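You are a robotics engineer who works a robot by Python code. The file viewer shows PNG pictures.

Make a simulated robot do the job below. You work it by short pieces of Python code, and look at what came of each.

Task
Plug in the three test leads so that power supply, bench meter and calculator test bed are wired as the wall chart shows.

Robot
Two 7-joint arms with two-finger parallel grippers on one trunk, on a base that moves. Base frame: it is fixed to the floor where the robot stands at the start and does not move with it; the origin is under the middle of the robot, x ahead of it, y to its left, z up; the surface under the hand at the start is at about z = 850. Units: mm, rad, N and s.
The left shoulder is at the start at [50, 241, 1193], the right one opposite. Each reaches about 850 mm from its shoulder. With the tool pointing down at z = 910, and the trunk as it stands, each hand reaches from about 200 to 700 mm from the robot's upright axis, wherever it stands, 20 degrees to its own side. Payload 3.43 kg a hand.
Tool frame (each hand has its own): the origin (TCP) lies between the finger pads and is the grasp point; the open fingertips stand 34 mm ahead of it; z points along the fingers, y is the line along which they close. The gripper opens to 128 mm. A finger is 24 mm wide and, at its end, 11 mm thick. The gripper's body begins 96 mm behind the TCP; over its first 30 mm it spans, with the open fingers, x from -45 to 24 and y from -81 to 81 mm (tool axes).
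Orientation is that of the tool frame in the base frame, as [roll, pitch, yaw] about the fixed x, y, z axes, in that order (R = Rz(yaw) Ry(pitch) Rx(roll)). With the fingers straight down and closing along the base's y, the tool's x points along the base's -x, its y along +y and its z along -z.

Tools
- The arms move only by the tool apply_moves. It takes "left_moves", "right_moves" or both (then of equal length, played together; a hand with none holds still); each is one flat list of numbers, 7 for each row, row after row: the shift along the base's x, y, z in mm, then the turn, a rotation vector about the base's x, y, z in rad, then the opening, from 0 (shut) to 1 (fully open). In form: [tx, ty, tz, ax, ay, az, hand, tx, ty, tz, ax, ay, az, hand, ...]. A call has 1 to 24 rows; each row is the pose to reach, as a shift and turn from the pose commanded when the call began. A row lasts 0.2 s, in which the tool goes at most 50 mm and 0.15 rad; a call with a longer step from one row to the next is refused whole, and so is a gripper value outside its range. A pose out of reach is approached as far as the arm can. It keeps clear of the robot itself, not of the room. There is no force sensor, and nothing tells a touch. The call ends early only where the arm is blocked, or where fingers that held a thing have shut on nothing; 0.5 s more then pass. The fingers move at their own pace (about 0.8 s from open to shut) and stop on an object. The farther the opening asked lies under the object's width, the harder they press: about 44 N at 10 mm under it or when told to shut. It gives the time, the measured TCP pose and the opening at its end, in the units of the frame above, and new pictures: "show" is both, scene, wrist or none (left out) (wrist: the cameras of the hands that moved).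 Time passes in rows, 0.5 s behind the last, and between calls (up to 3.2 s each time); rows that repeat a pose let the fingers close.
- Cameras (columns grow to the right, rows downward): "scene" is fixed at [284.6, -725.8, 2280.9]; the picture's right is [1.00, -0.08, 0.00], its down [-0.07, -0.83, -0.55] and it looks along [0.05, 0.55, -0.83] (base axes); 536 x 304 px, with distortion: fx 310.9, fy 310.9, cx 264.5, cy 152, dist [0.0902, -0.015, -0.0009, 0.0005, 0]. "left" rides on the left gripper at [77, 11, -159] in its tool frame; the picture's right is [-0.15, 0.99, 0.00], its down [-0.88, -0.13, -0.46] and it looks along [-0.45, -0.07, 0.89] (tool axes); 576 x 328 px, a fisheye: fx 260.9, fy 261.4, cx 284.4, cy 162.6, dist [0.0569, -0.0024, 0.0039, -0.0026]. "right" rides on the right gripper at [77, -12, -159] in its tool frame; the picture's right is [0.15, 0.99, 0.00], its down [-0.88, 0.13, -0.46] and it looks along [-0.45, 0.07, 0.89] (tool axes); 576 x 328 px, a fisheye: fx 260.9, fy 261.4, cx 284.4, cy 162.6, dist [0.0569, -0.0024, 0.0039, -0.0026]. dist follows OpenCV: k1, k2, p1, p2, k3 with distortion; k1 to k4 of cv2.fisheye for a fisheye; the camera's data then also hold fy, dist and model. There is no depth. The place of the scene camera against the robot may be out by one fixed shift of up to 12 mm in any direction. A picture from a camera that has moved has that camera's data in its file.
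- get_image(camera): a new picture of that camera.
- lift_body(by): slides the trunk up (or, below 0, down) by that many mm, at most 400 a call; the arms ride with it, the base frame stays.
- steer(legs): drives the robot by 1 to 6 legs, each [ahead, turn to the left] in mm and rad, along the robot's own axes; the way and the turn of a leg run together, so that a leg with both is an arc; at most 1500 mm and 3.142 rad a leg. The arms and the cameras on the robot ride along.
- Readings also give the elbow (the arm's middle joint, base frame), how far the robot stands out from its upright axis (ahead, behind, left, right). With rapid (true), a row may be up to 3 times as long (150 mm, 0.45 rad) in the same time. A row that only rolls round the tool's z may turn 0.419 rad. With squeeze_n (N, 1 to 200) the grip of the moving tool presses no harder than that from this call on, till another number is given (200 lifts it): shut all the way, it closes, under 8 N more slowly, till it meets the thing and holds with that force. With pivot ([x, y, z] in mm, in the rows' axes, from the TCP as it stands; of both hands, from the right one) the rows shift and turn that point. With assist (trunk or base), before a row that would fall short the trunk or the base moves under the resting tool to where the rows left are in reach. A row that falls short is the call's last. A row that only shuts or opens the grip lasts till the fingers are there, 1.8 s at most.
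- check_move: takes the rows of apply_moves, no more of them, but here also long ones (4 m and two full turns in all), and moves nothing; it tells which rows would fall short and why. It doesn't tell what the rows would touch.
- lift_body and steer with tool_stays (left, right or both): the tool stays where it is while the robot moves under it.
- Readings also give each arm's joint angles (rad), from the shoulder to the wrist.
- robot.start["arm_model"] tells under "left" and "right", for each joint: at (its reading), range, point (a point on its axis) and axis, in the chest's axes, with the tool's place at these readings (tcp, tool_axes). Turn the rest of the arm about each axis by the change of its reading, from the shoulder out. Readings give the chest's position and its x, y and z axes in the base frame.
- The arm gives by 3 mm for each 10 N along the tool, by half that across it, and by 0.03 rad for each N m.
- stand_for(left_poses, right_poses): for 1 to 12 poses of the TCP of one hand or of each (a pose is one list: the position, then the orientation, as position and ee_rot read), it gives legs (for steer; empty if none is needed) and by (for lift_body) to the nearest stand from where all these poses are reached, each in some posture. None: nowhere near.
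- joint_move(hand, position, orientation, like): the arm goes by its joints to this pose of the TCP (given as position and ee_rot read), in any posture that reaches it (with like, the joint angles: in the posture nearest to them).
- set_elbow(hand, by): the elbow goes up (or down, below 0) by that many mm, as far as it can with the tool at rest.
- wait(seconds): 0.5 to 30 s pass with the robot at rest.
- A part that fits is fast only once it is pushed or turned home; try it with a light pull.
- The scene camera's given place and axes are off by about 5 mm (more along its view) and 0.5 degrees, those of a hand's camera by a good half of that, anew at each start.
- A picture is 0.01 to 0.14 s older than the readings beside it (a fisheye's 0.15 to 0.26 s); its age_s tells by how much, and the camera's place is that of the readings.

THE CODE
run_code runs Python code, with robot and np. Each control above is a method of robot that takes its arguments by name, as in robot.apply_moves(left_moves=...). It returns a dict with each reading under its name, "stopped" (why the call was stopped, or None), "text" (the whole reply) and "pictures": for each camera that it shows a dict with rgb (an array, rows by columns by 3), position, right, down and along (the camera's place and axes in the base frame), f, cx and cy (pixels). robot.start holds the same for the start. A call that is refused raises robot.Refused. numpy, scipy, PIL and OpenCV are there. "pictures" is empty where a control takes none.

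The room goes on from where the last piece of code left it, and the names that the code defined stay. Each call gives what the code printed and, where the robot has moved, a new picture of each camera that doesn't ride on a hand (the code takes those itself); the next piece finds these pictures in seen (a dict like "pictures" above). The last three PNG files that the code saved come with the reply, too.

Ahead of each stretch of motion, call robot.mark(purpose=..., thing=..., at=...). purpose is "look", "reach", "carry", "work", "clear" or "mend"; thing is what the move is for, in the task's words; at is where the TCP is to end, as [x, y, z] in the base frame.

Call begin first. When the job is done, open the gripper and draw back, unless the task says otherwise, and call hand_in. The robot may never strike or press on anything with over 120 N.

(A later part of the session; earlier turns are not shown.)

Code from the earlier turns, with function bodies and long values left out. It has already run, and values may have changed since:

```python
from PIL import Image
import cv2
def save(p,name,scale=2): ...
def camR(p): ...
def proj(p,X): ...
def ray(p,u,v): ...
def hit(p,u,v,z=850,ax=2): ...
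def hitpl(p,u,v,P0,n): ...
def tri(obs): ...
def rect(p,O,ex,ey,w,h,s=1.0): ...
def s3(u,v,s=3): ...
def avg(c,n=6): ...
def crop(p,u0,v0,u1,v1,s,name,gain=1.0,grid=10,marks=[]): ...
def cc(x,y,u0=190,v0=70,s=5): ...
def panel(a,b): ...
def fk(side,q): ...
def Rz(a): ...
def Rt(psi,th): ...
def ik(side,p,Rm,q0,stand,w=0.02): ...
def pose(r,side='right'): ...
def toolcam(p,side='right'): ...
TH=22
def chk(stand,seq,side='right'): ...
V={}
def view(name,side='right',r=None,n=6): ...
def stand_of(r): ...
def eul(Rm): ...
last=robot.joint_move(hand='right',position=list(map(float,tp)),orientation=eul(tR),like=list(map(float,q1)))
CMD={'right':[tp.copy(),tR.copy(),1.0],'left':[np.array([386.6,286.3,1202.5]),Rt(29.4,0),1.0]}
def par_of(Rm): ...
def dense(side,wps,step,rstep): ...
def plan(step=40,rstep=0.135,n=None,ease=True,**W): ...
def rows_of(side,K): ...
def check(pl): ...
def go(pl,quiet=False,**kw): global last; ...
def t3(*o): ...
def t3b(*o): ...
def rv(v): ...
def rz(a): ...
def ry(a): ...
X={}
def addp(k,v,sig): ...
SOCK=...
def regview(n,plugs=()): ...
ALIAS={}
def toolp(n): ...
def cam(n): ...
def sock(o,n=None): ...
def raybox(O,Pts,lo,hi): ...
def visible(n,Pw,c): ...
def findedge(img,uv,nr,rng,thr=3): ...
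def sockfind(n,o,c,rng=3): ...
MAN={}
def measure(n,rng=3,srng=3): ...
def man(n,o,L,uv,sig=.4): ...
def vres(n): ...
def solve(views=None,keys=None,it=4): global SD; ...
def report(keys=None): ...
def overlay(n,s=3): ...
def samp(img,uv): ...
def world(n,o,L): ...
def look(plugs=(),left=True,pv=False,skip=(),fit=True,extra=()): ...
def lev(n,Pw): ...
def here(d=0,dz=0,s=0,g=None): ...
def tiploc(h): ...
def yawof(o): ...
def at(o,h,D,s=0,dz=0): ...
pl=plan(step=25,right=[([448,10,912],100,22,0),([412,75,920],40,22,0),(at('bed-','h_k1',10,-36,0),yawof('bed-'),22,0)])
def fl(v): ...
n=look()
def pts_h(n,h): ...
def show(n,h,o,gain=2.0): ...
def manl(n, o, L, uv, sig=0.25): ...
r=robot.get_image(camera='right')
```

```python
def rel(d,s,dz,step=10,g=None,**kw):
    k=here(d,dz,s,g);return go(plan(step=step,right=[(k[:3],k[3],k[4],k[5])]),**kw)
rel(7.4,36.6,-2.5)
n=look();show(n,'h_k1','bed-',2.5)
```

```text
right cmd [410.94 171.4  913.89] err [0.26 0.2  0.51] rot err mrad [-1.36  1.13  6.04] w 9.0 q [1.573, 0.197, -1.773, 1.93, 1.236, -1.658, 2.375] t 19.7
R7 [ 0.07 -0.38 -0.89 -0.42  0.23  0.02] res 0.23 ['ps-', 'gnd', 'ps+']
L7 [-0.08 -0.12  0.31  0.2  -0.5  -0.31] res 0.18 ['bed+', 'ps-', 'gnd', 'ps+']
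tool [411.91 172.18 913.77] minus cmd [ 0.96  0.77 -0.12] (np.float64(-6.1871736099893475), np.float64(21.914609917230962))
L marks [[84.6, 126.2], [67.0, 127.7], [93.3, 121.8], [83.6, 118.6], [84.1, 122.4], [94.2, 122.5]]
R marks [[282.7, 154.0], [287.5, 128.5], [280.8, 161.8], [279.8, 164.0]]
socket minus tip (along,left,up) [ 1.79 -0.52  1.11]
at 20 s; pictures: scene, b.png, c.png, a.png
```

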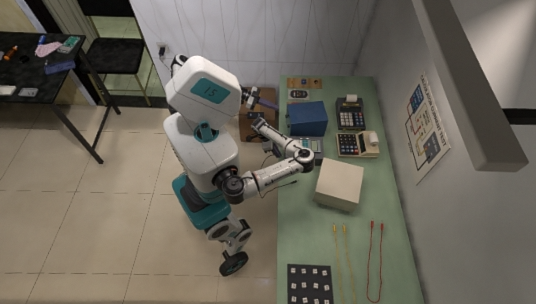

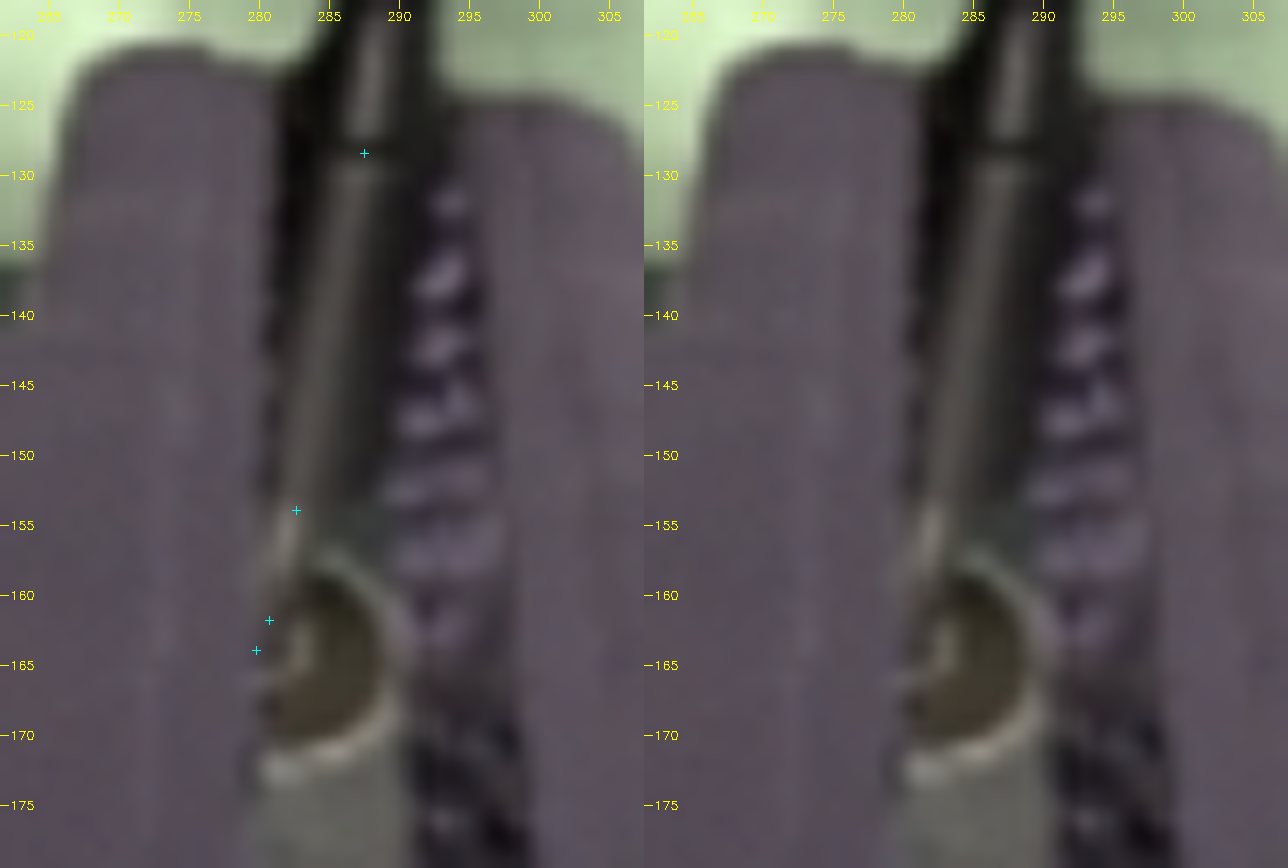

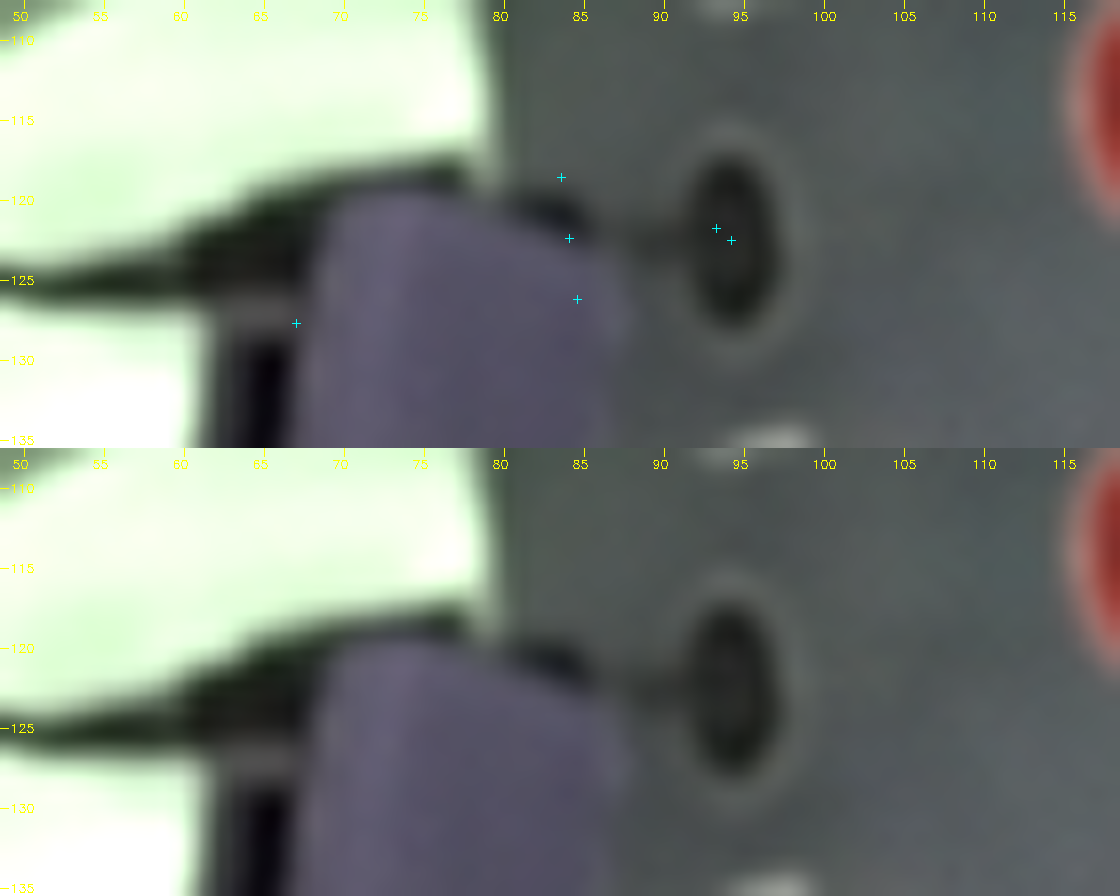

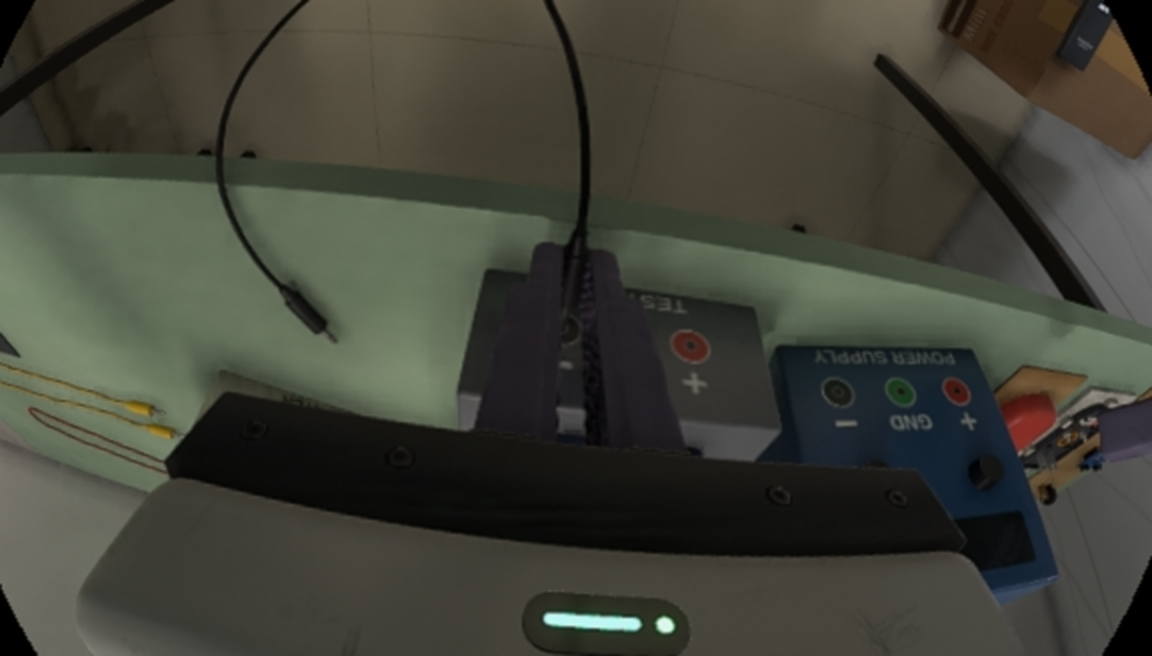

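```python
print(sockfind('R7','bed+',cam('R7')),proj(cam('R7'),sock('bed+')))
robot.mark(purpose='work',thing='black test lead, plug into test bed minus',at=fl(at('bed-','h_k1',-16)))
go({'right':np.array([here(0.5,.4,-.4),here(3,.4,-.4),here(5.5,.4,-.4),here(8,.4,-.4)])})
n=look();show(n,'h_k1','bed-',2.5)
```

```text
(array([344.85, 172.64]), np.float64(0.12409413757355797)) [344.49 172.73]
right cmd [418.85 170.1  914.29] err [-0.45  1.1  -0.09] rot err mrad [-1.36  1.13  6.04] w 9.0 q [1.574, 0.215, -1.772, 1.925, 1.232, -1.651, 2.353] t 20.9
R8 [-0.49 -0.43  0.02  0.27  0.06 -0.06] res 0.25 ['ps-', 'gnd', 'ps+']
L8 [-0.13 -0.1   0.57 -0.04 -0.67 -0.27] res 0.18 ['bed+', 'ps-', 'gnd', 'ps+']
tool [417.96 171.1  914.33] minus cmd [-0.89  0.99  0.04] (np.float64(-6.178643011172745), np.float64(21.88249763313366))
L marks [[88.2, 126.1], [71.0, 127.6], [96.7, 121.7], [87.2, 118.6], [87.7, 122.3], [94.3, 122.4]]
R marks [[282.7, 154.0], [287.5, 128.5], [280.8, 161.8], [281.2, 159.1]]
socket minus tip (along,left,up) [-4.32 -0.17  0.57]
at 21 s; pictures: scene, b.png, c.png, a.png
```

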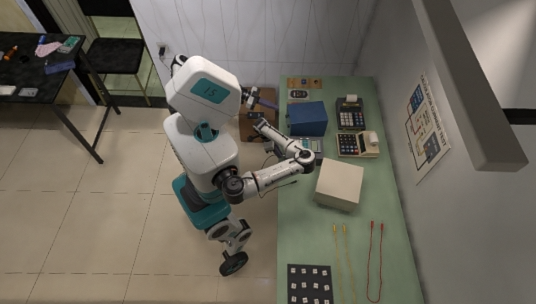

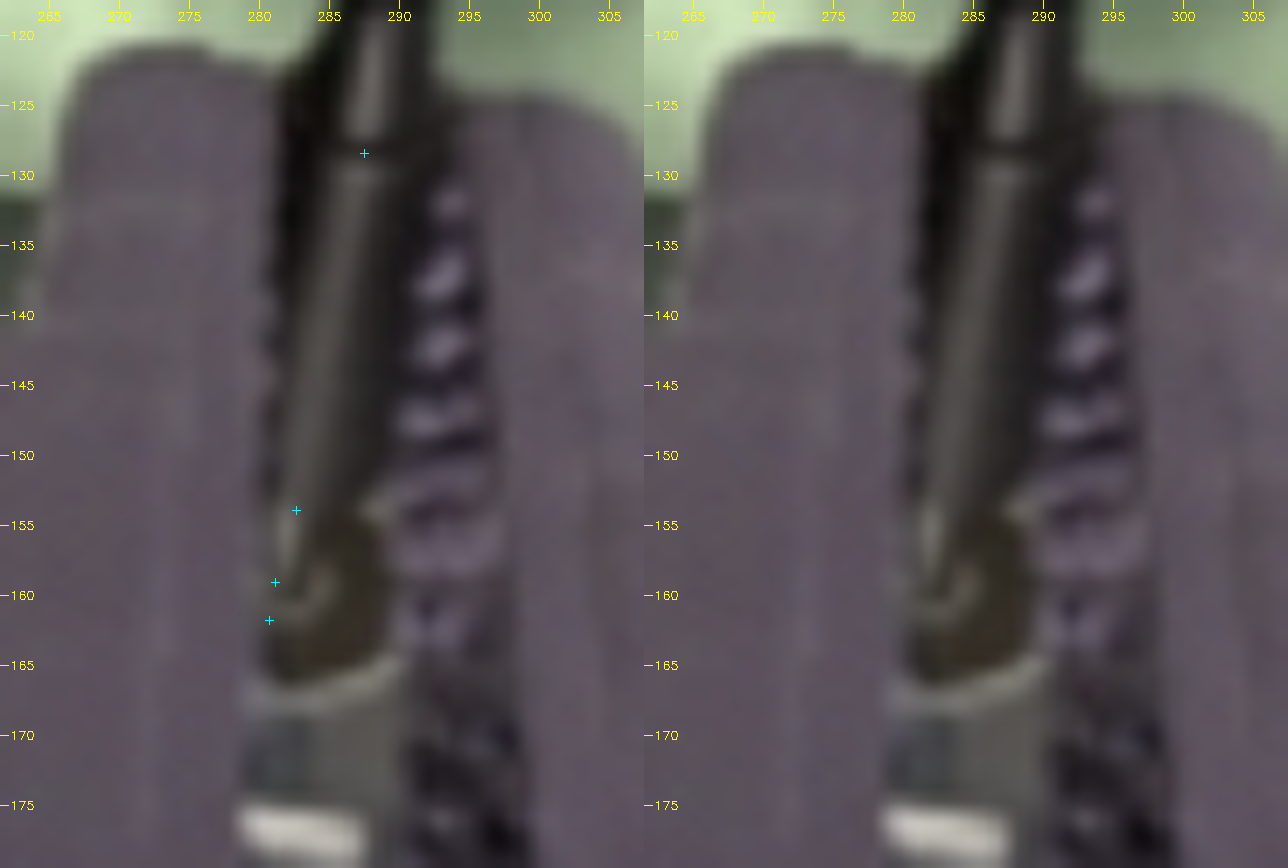

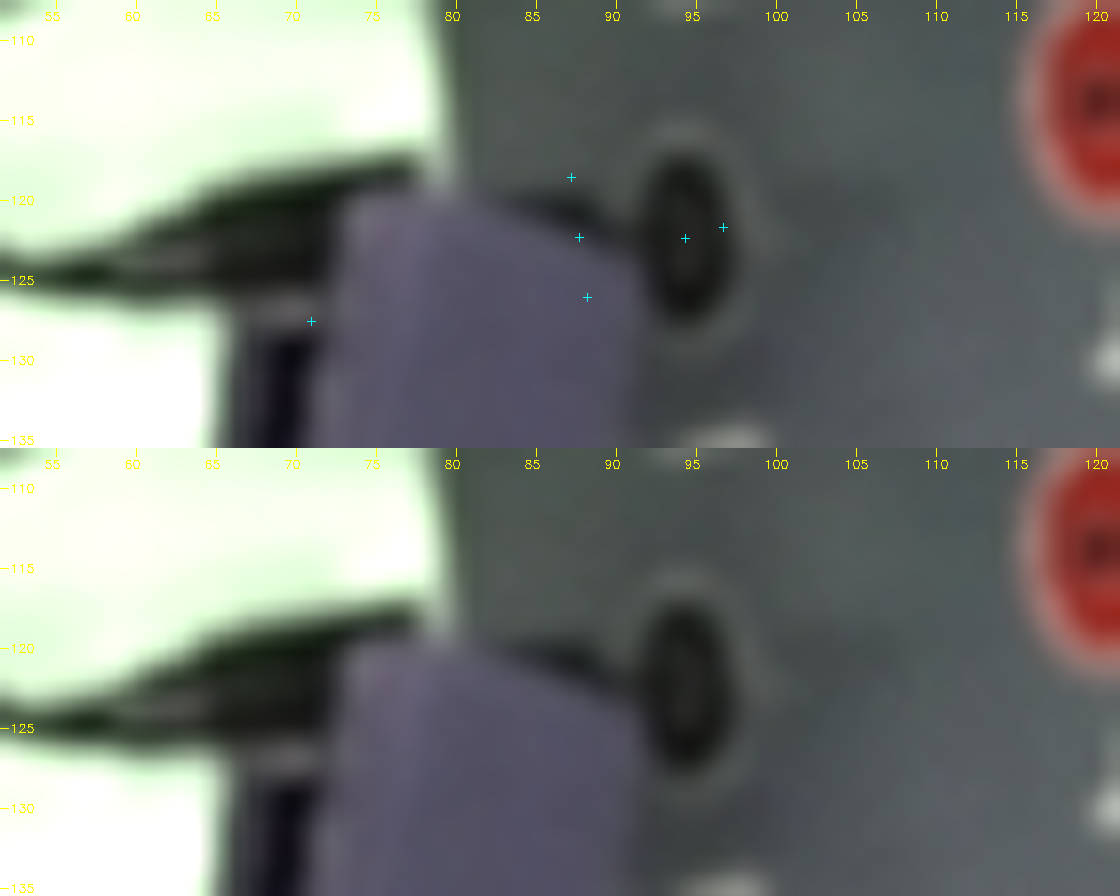

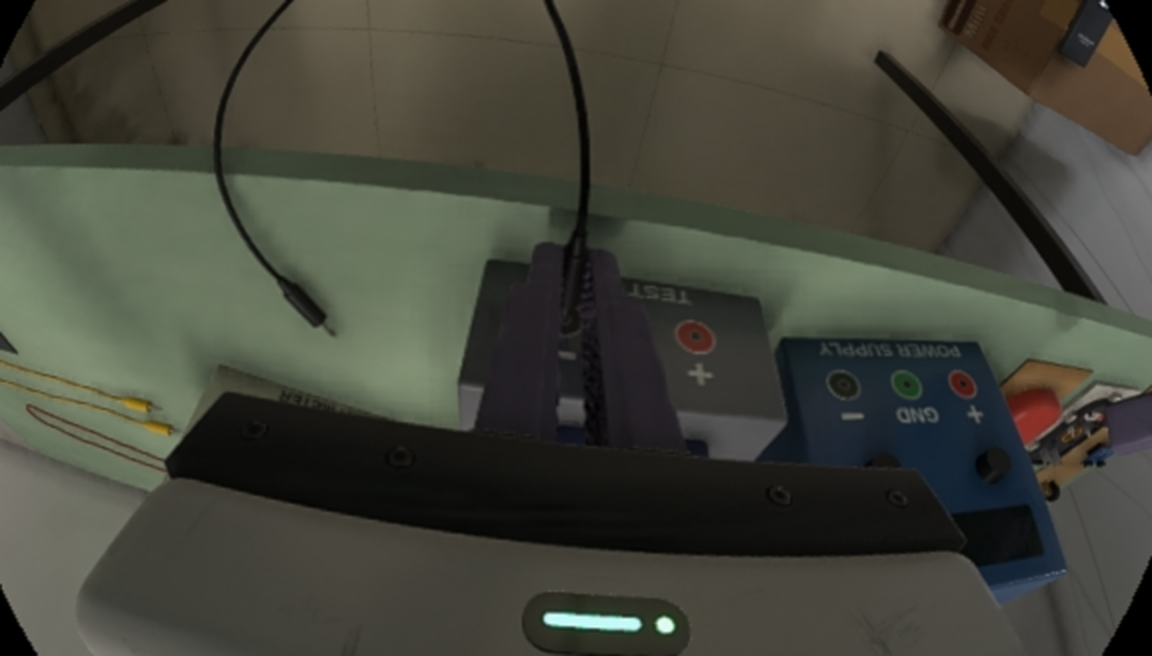

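```python
import inspect
_sf=sockfind
def sockfind(n,o,c,rng=3):
    r=_sf(n,o,c,rng)
    return None if r is None else (r[0],r[1]/2.2)
def shift(a,b,u0,v0,u1,v1):
    A=V[a]['rgb'].mean(2).astype(np.float32)[v0:v1,u0:u1];B=V[b]['rgb'].mean(2).astype(np.float32)[v0:v1,u0:u1]
    try: return cv2.findTransformECC(A,B,np.eye(2,3,dtype=np.float32),cv2.MOTION_TRANSLATION,(3,60,1e-5),None,1)[1][:,2]
    except Exception as e: return 'fail'
go({'right':np.array([here(x) for x in(3,6,9,11.5,13.5)])})
n=look();show(n,'h_k1','bed-',2.5)
print('bed shift px',shift('L7','L9',110,85,150,138),'ps',shift('L7','L9',178,55,260,120))
```

```text
right cmd [432.26 168.58 914.29] err [-3.16 -0.18 -0.19] rot err mrad [-0.05 13.06  6.05] w 9.4 q [1.576, 0.243, -1.77, 1.913, 1.232, -1.635, 2.313] t 22.3
R9 [ 0.1   0.7   0.44  0.31 -0.01  0.53] res 0.36 ['ps-', 'gnd', 'ps+']
L9 [-0.1  -0.15  0.49 -0.16 -0.67 -0.32] res 0.17 ['bed+', 'ps-', 'gnd', 'ps+']
tool [429.21 169.82 915.15] minus cmd [-3.05  1.24  0.86] (np.float64(-6.11178090003982), np.float64(21.269334188915774))
L marks [[94.7, 125.8], [78.1, 127.4], [102.8, 121.4], [93.6, 118.4], [94.1, 122.1], [94.4, 122.3]]
R marks [[282.7, 154.0], [287.5, 128.5], [280.8, 161.8], [282.9, 150.2]]
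socket minus tip (along,left,up) [-15.32  -0.2    0.21]
bed shift px [ 0.28 -0.34] ps [ 0.16 -0.21]
at 22 s; pictures: scene, b.png, c.png, a.png
```

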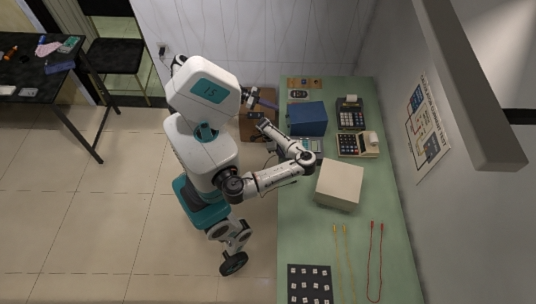

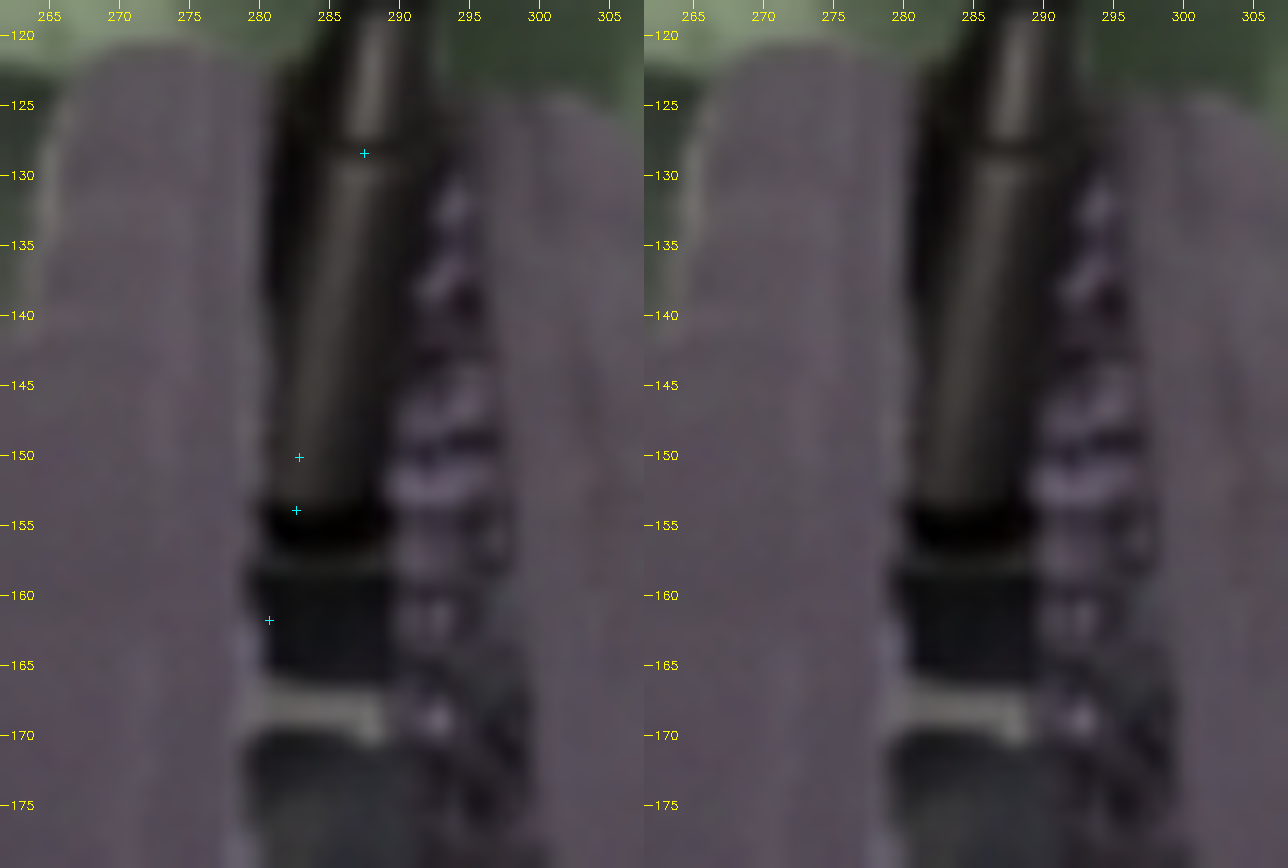

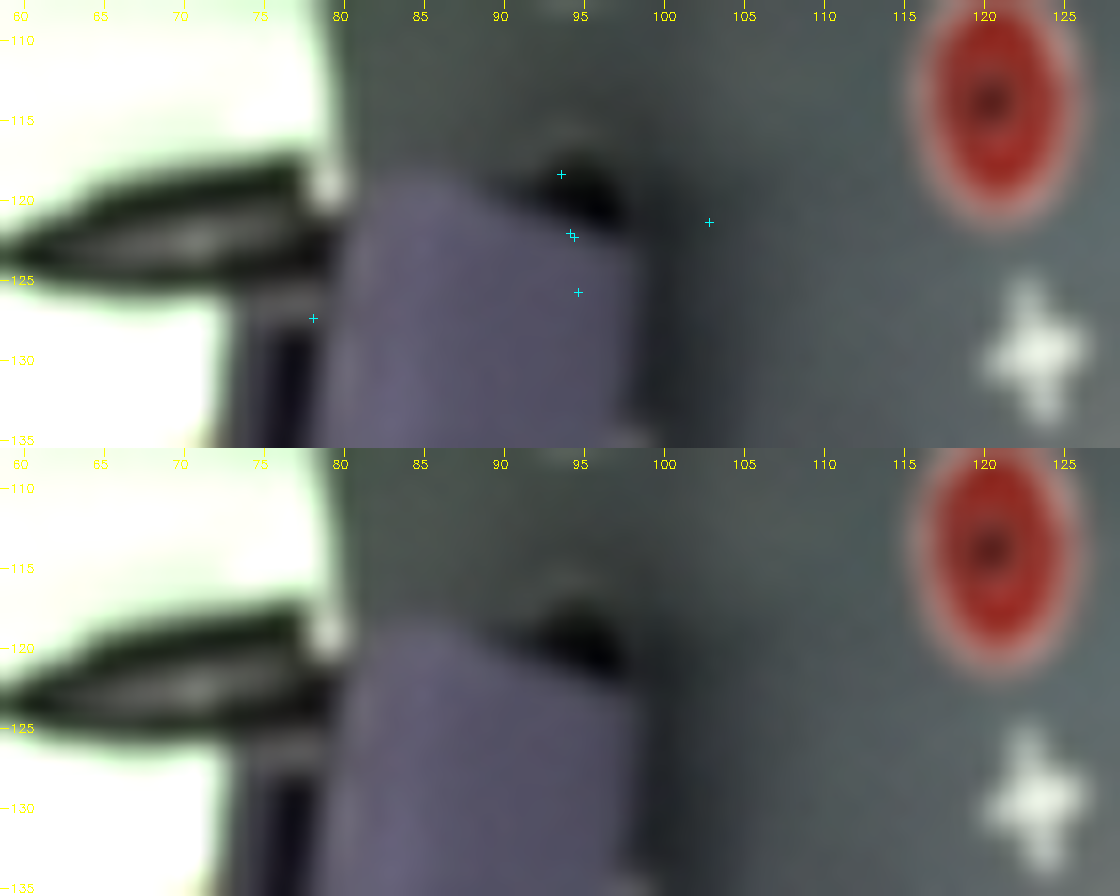

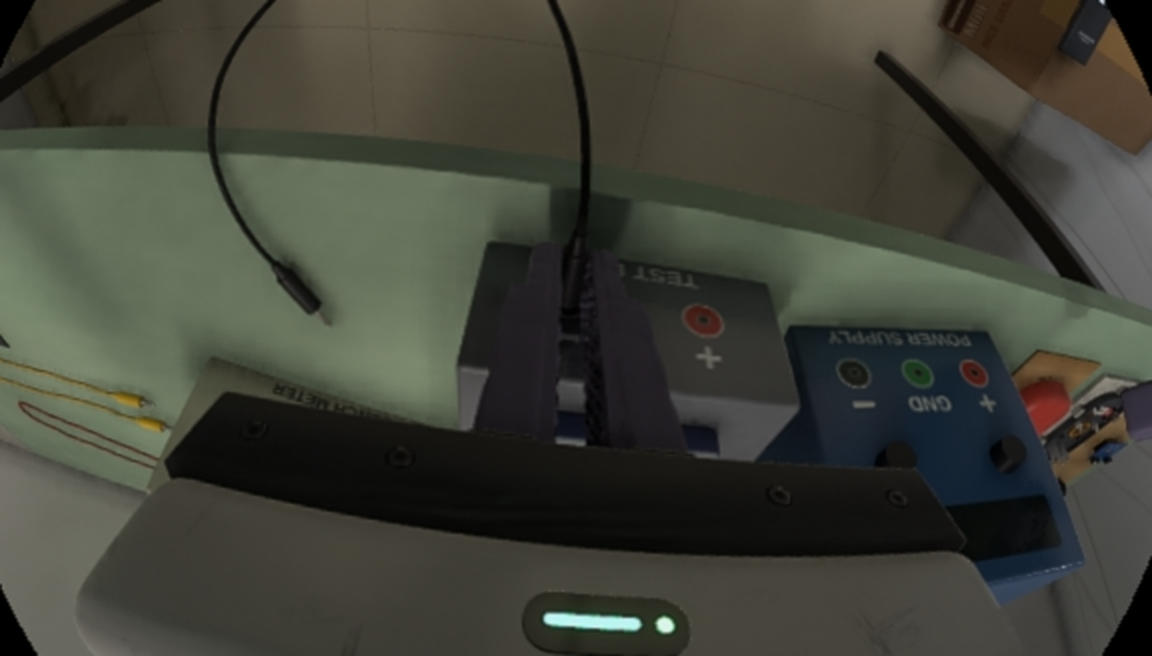

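```python
def state(n,h,o):
    Pw=pts_h(n,h);print('socket minus tip',Rz(yawof(o)).T@(sock(o)-Pw[2]),'tilt',par_of(toolp(n)[1]))
go({'right':np.array([here(1.7)])})
n=look();state(n,'h_k1','bed-')
print('bed shift px',shift('L9','L10',110,85,150,138),'ps',shift('L9','L10',178,55,260,120),'R bed+',shift('R9','R10',335,148,368,190),'plug in hand',shift('R9','R10',282,122,293,136), 'slit',shift('R9','R10',280,155,289,175))
```

```text
right cmd [433.95 168.38 914.29] err [-3.65  1.82  1.21] rot err mrad [-0.06 13.06  8.05] w 9.4 q [1.576, 0.244, -1.77, 1.911, 1.234, -1.634, 2.309] t 22.9
R10 [-0.44 -0.54 -0.48  0.05  0.17  0.04] res 0.33 ['bed+', 'ps-', 'gnd', 'ps+']
L10 [ 0.   -0.06  0.38 -0.15 -0.62 -0.26] res 0.18 ['bed+', 'ps-', 'gnd', 'ps+']
tool [430.09 169.73 914.91] minus cmd [-3.86  1.34  0.62] (np.float64(-6.061711568333765), np.float64(21.285607381578675))
socket minus tip [-16.22  -0.24   0.44] tilt (np.float64(-6.061711568333765), np.float64(21.285607381578675))
bed shift px [-0.04 -0.09] ps [-0.04 -0.08] R bed+ [ 0.29 -0.24] plug in hand [-0.03  0.04] slit [ 0.17 -0.29]
at 23 s; pictures: scene
```

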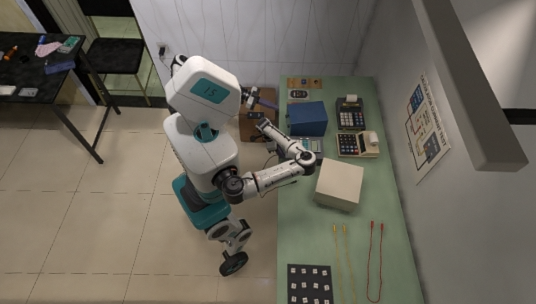

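```python
go({'right':np.array([here(2.2)])})
n=look();state(n,'h_k1','bed-')
print('bed shift px',shift('L10','L11',110,85,150,138),'ps',shift('L10','L11',178,55,260,120),'R bed+',shift('R10','R11',335,148,368,190),'plug in hand',shift('R10','R11',282,122,293,136), 'slit',shift('R10','R11',280,155,289,175))
```

```text
right cmd [436.14 168.14 914.29] err [-5.64  2.06  1.31] rot err mrad [-0.55 17.13  7.69] w 9.4 q [1.576, 0.248, -1.768, 1.909, 1.236, -1.63, 2.302] t 23.3
R11 [ 0.48 -0.35 -0.42 -0.23  0.02  0.04] res 0.32 ['ps-', 'gnd', 'ps+']
L11 [ 0.41  0.02  0.17  0.14 -0.79 -0.31] res 0.25 ['bed+', 'ps-', 'gnd', 'ps+']
tool [430.67 169.67 915.2 ] minus cmd [-5.47  1.54  0.91] (np.float64(-6.05523708623385), np.float64(21.013498044307212))
socket minus tip [-16.65  -0.23   0.36] tilt (np.float64(-6.05523708623385), np.float64(21.013498044307212))
bed shift px [ 0.06 -0.12] ps [ 0.07 -0.14] R bed+ [ 0.21 -0.47] plug in hand [ 0.02 -0.01] slit [ 0.08 -0.53]
at 23 s; pictures: scene
```

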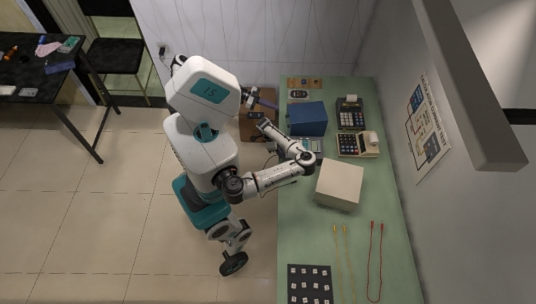

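```python
go({'right':np.array([here(-4),here(-7.8)])})
n=look();state(n,'h_k1','bed-')
print('vs R9: bed+',shift('R9','R12',335,148,368,190),'plug in hand',shift('R9','R12',282,122,293,136), 'slit',shift('R9','R12',280,155,289,175))
```

```text
right cmd [428.39 169.02 914.29] err [0.81 1.48 0.51] rot err mrad [-2.51 -0.75 -4.33] w 9.4 q [1.585, 0.23, -1.784, 1.911, 1.232, -1.635, 2.334] t 24.3
R12 [ 0.98 -0.05 -0.33 -0.53  0.07  0.56] res 0.39 ['ps-', 'gnd', 'ps+']
L12 [ 0.24 -0.21  0.41 -0.16 -0.86 -0.3 ] res 0.24 ['bed+', 'ps-', 'gnd', 'ps+']
tool [429.83 170.15 914.69] minus cmd [1.45 1.13 0.4 ] (np.float64(-6.680523254337598), np.float64(22.06717421599097))
socket minus tip [-16.33  -0.16   0.07] tilt (np.float64(-6.680523254337598), np.float64(22.06717421599097))
vs R9: bed+ [ 0.43 -1.13] plug in hand [-0.02  0.04] slit [-0.11 -0.56]
at 24 s; pictures: scene
```

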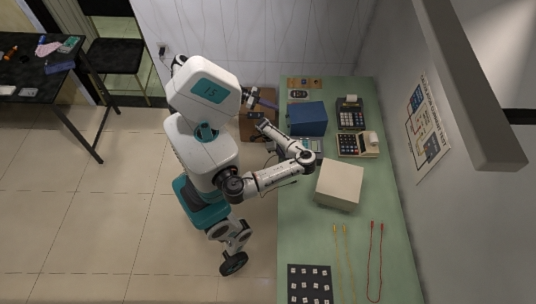

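```python
_w=world
def world(n,o,L):
    if o.startswith('f_'):
        r,l,lp=X['plug']; Q=L*[1,r,r]; Q[:,0]*=np.where(L[:,0]<0,l,lp); b=X[o]
        return Q@(rz(b[3])@ry(b[4])).T+[b[0],b[1],X['tab'][0]+r+b[2]]
    return _w(n,o,L)
crop(V['R12'],125,120,180,172,16,'a.png',1.7,5);crop(V['R6'],160,138,210,188,16,'b.png',1.7,5);crop(V['L6'],10,105,90,140,16,'c.png',1.5,5);
```

```text
at 24 s; pictures: a.png, b.png, c.png
```

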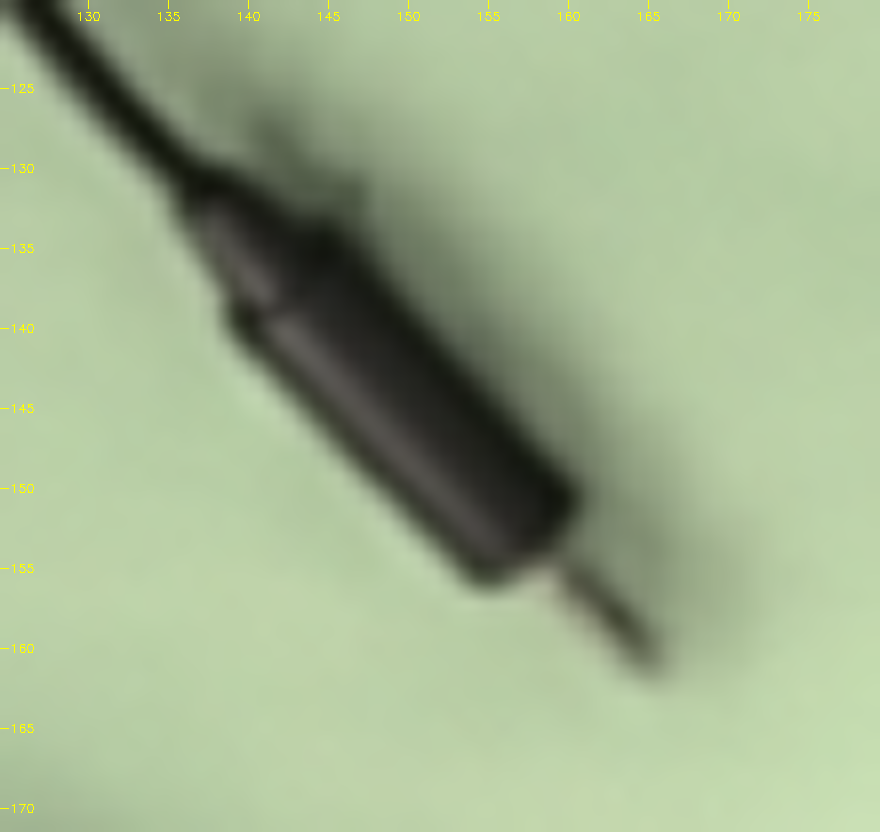

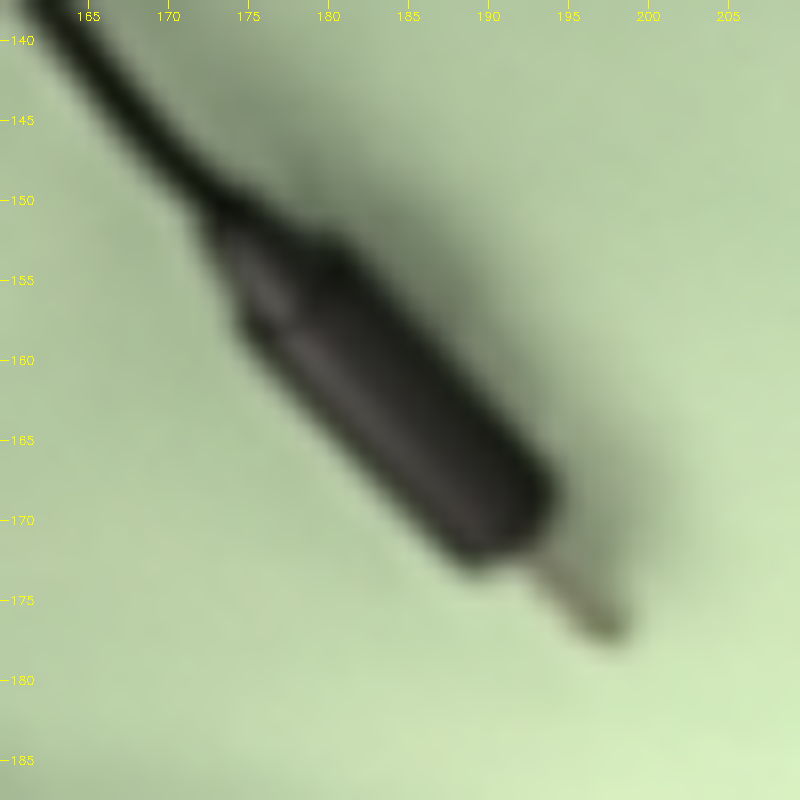

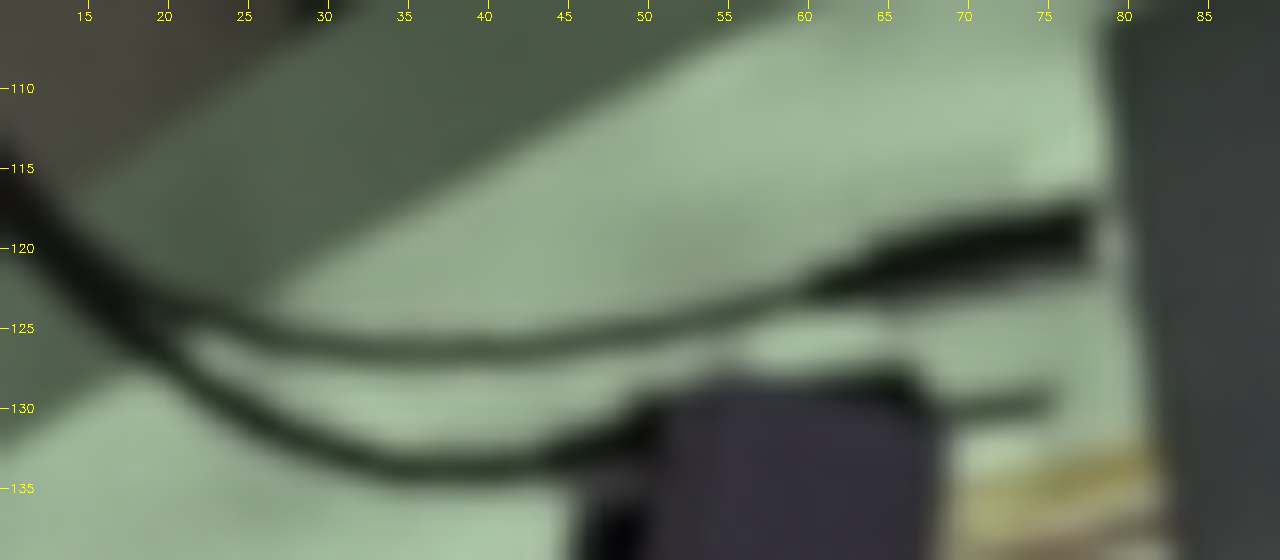

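```python
def findplug(n,o,tip,rear,sp=2.0):
    c=cam(n);z=X['tab'][0]+X['plug'][0];A=hit(c,*tip,z=z);B=hit(c,*rear,z=z);d=(A-B)/np.linalg.norm(A-B);F=B+d*np.linalg.norm(A-B)*28.2/44
    print('length',np.linalg.norm(A-B))
    addp(o,[F[0],F[1],0,np.degrees(np.arctan2(d[1],d[0])),0],[9,9,.4,9,sp]);V[n]['plugs'].append(o)
    man(n,o,[1,0,0],tip,.6);man(n,o,[-1,0,0],rear,.6)
    for rng in(3,2): measure(n,rng);solve([n],[o],3)
    print(o,X[o],SD[o])
def graspat(o,back=0,dz=0):
    b=X[o];F=world(None,o,np.zeros((1,3)))[0];F[2]=X['tab'][0]+X['plug'][0]
    return F-Rz(b[3])@[28,0,-30.8]-back*Rt(b[3],TH)[:,2]+[0,0,dz]
findplug('R12','f_k2',(165.8,161.4),(142.8,136.5))
manl('L12','f_k2',[-.15,0,0],(75.5,120.1));manl('L12','f_k2',[-.85,0,0],(66,121.8));man('L12','f_k2',[0,0,0],(78.3,119.7),.6)
solve(['R12','L12'],['f_k2']);report();print(graspat('f_k2'))
y=X['f_k2'][3]
k0=here(1.2,0,0,0.17)
sv=CMD['right'];CMD['right']=[k0[:3],sv[1],0.17]
pl=plan(step=30,right=[(here(-8,22)[:3],-6,22,.2),([440,80,945],15,22,.24),(graspat('f_k2',28),y,22,.24)]);CMD['right']=sv
print(pl['right']);check(pl)
```

```text
length 42.62650667412469
f_k2 [504.52  22.32   0.    19.72   1.02] [0.76 0.48 0.4  1.88 1.44]
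f_k2 [503.91  22.65   0.41  18.54   2.18] +- [0.64 0.47 0.36 1.76 1.27]
[477.36  13.75 885.65]
[[424.36 169.67 927.76  -6.34  22.     0.19]
 [424.5  153.65 941.22  -0.87  22.     0.22]
 [429.79 125.74 943.63   6.44  22.     0.23]
 [435.71  97.43 944.77  12.55  22.     0.24]
 [443.1   69.5  944.08  15.81  22.     0.24]
 [452.29  43.8  934.78  17.52  22.     0.24]
 [462.23  21.04 919.96  18.42  22.     0.24]
 [467.42  10.42 911.61  18.54  22.     0.24]]
{'right': 8} every row is in reach
at 24 s; pictures: scene
```

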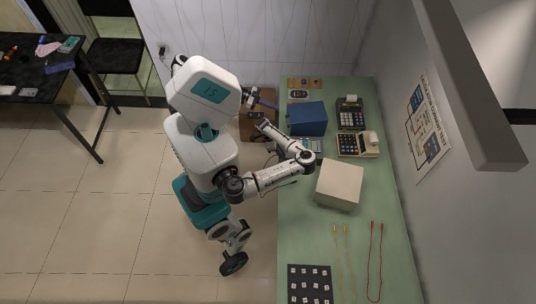

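```python
def hand_pts(w):
    P_=[[x,s*(w/2+y),z] for x in(-12,12) for s in(1,-1) for y,z in[(0,34),(11,34),(12,0),(0,0),(16,-40),(0,-40),(18,-90)]]
    P_+=[[x,y,z] for x in(-45,24) for y in np.linspace(-81,81,7) for z in(-96,-126)]+[[100,y,-150] for y in(-35,10)]
    return np.array(P_,float)
def clearance(K,held=False):
    K=np.vstack([here(),K]);KK=np.vstack([np.linspace(a,b,6) for a,b in zip(K[:-1],K[1:])]);out={}
    for k in KK:
        Q=hand_pts(max(k[5]*128,9))@Rt(k[3],k[4]).T+k[:3]
        if held: Q=np.vstack([Q,k[:3]+Rz(k[3])@[44,0,-31]])
        for o in('met','bed','ps'):
            b=X[o];q=(Q-[b[0],b[1],850])@rz(b[2]);d=np.linalg.norm(np.maximum(0,np.maximum(np.array([-1,-b[4]/2-1,0])-q,q-[b[3]+1,b[4]/2+1,b[5]+1])),axis=1).min()
            if d<out.get(o,(1e9,))[0]: out[o]=(round(float(d),1),fl(k[:3]))
    print('clearance',out)
def chain(pre,**kw):
    sv=CMD['right'];k=pre[-1];CMD['right']=[k[:3],Rt(k[3],k[4]),k[5]]
    try: pl=plan(**kw)
    finally: CMD['right']=sv
    pl['right']=np.vstack([pre,pl['right']]);return pl
robot.mark(purpose='clear',thing='black test lead, first plug',at=fl(here(-10,24)[:3]))
go({'right':np.array([here(1.2,0,0,0.17)]*2)})
print(last['right_width'])
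pl=chain([here(-4,10),here(-10,24)],step=30,ease=False,right=[([420,100,945],6,22,.24),(graspat('f_k2',28),y,22,.24)])
clearance(pl['right'][1:])
if last['right_width']>17:
    robot.mark(purpose='reach',thing='black test lead, second plug',at=fl(graspat('f_k2')))
    go(pl);n=look(skip=('bed-',));save(V[n],'a.png',2)
    crop(V[n],235,80,335,175,10,'b.png',1.6,10,proj(cam(n),world(n,'f_k2',np.array([[0,0,1],[-1,0,1],[1,0,0.]]))));crop(V['L'+n[1:]],40,100,130,150,14,'c.png',2,5)
```

```text
right cmd [429.58 168.88 914.29] err [-0.68  1.62  0.51] rot err mrad [-2.5  -0.75 -2.33] w 21.5 q [1.585, 0.23, -1.784, 1.911, 1.232, -1.635, 2.332] t 25.0
21.5
clearance {'met': (92.2, [467.4, 10.4, 911.6]), 'bed': (3.1, [429.6, 168.9, 914.3]), 'ps': (67.2, [429.6, 168.9, 914.3])}
right cmd [467.42  10.42 911.61] err [-1.42 -0.22 -0.51] rot err mrad [-0.51 -0.2  -0.18] w 30.7 q [1.639, 0.944, -1.934, 2.443, 0.97, -1.41, 1.782] t 27.4
R13 [ 0.57  0.15  0.39  0.12 -0.11  0.47] res 0.44 []
L13 [ 0.53 -0.63  0.35  0.13 -0.78 -0.17] res 0.23 ['bed+', 'ps-', 'gnd', 'ps+']
tool [467.44  10.85 911.9 ] minus cmd [0.02 0.44 0.29] (np.float64(18.52558781765351), np.float64(22.02426315650287))
at 27 s; pictures: scene, a.png, b.png, c.png
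```

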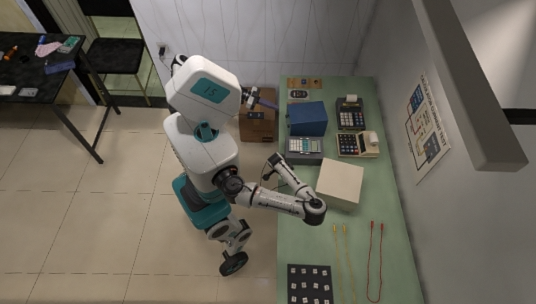

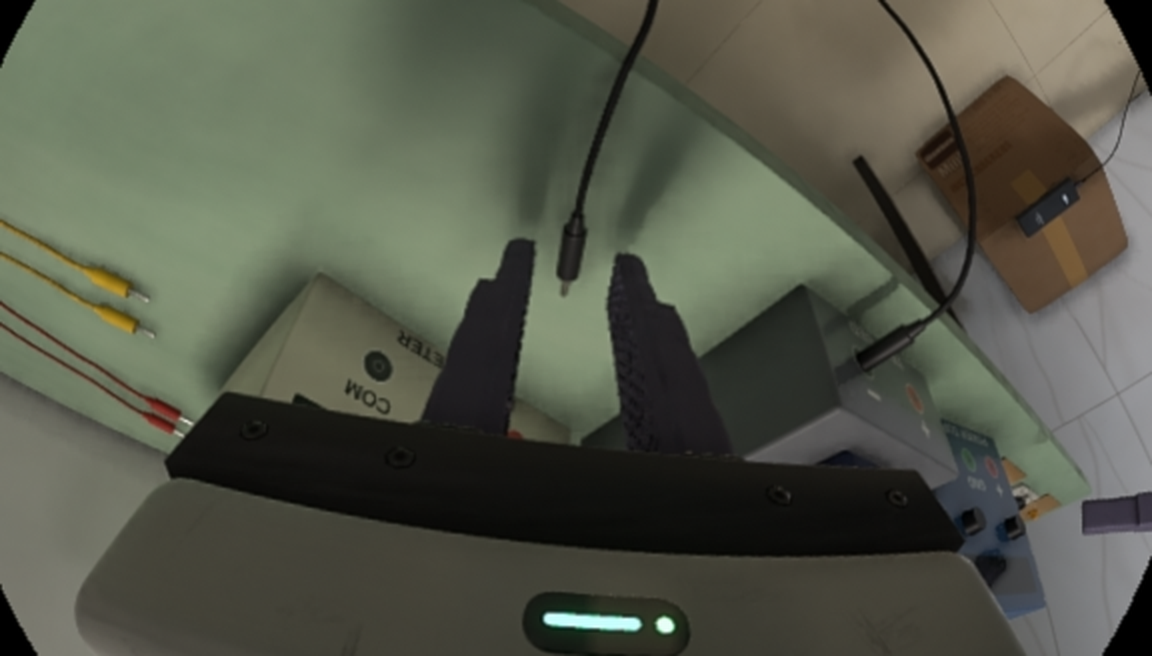

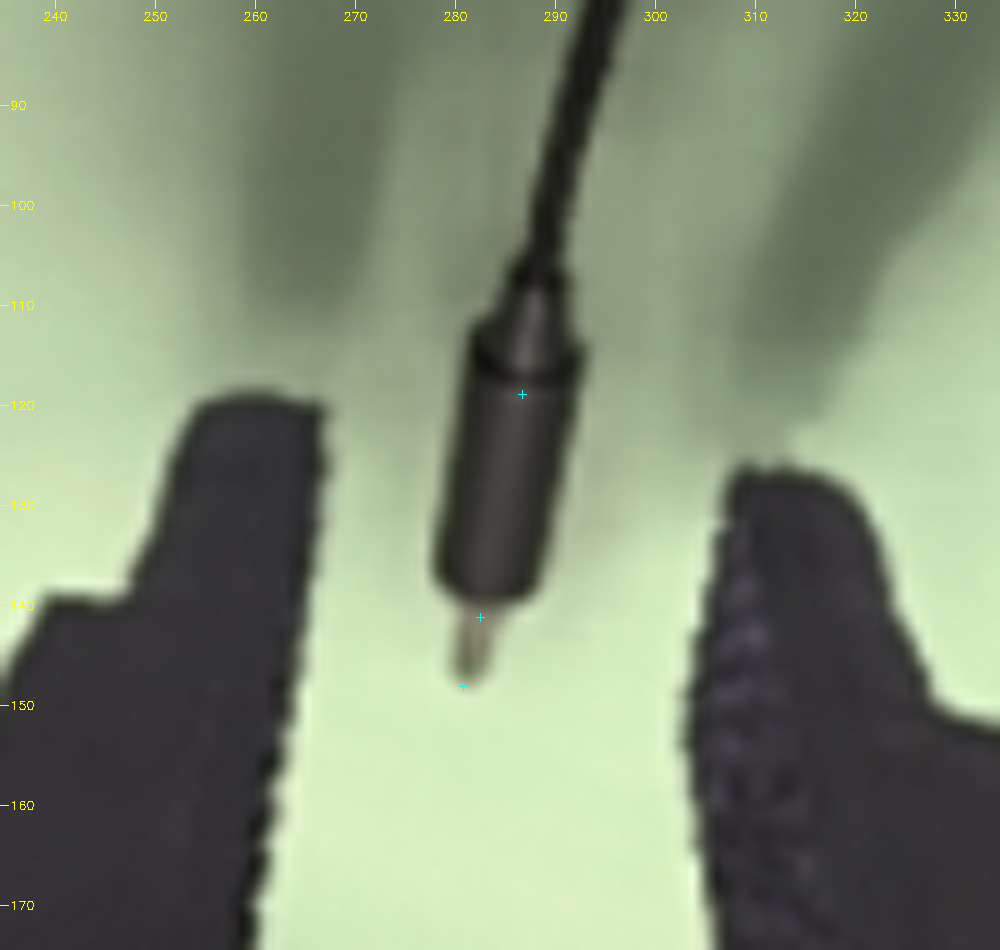

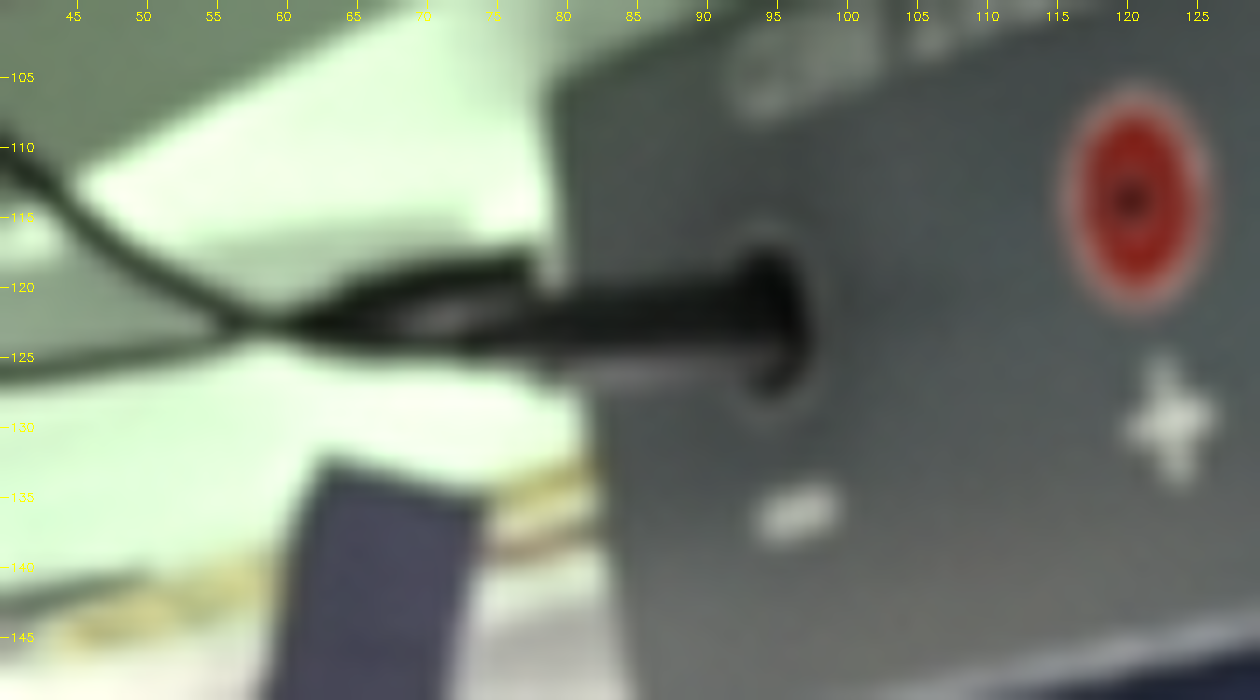

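```python
def refine(n,o,ft,rt,tip):
    b=X[o].copy();o2=o+'_'+n;addp(o2,[b[0],b[1],0,b[3],0],[9,9,.3,9,1.5]);V[n]['plugs'].append(o2)
    man(n,o2,[0,0,1],ft);man(n,o2,[-1,0,1],rt);man(n,o2,[1,0,0],tip,.6)
    solve([n],[o2],3);measure(n,2);solve([n],[o2],3);print(o2,X[o2],SD[o2]);return o2
def seated(n,o):
    r,l,lp=X['plug'];an=np.linspace(0,2*np.pi,13)[:-1]
    return proj(cam(n),world(n,o,np.array([[x,r*np.cos(a),r*np.sin(a)] for x in(0,-l) for a in an])))
a=crop(V['R13'],415,152,475,202,14,None,2.5,5,seated('R13','bed-'));b=crop(V['R13'],415,152,475,202,14,None,2.5,5);Image.fromarray(np.hstack([a,b])).save('a.png')
o=refine('R13','f_k2',(282.9,140.0),(286.8,117.6),(281.3,148.0))
g=graspat(o);y=X[o][3];print(g)
pl=plan(step=15,right=[(g+[0,0,-.4],y,22,.17)]);k=pl['right'][-1].copy();k[5]=0;pl['right']=np.vstack([pl['right'],pl['right'][-1],k])
go(pl);n=look(skip=('bed-',))
Fh=lev(n,world(n,o,np.zeros((1,3))))[0];print('F in hand',Fh)
crop(V[n],245,100,325,175,11,'b.png',1.8,10,proj(cam(n),world(n,o,np.array([[0,0,1],[-1,0,1],[1,0,0.]]))));
```

```text
f_k2_R13 [503.28  22.64   0.03  18.99   0.73] [0.48 0.25 0.3  0.61 0.91]
[476.81  13.53 885.65]
right cmd [476.81  13.53 885.25] err [ 0.29 -0.33  1.15] rot err mrad [-0.19 -1.15 -0.02] w 9.4 q [1.578, 0.939, -1.965, 2.388, 0.89, -1.361, 1.761] t 28.9
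R14 [ 0.31 -0.38 -0.25 -0.26 -0.04  0.31] res 0.46 []
L14 [ 0.21 -0.46  0.09 -0.03 -0.6  -0.58] res 0.26 ['bed+', 'ps-', 'gnd', 'ps+']
tool [477.19  12.51 886.46] minus cmd [ 0.38 -1.02  1.21] (np.float64(19.012561317915697), np.float64(22.011741606906956))
F in hand [ 27.97   1.11 -31.58]
at 29 s; pictures: scene, a.png, b.png
```

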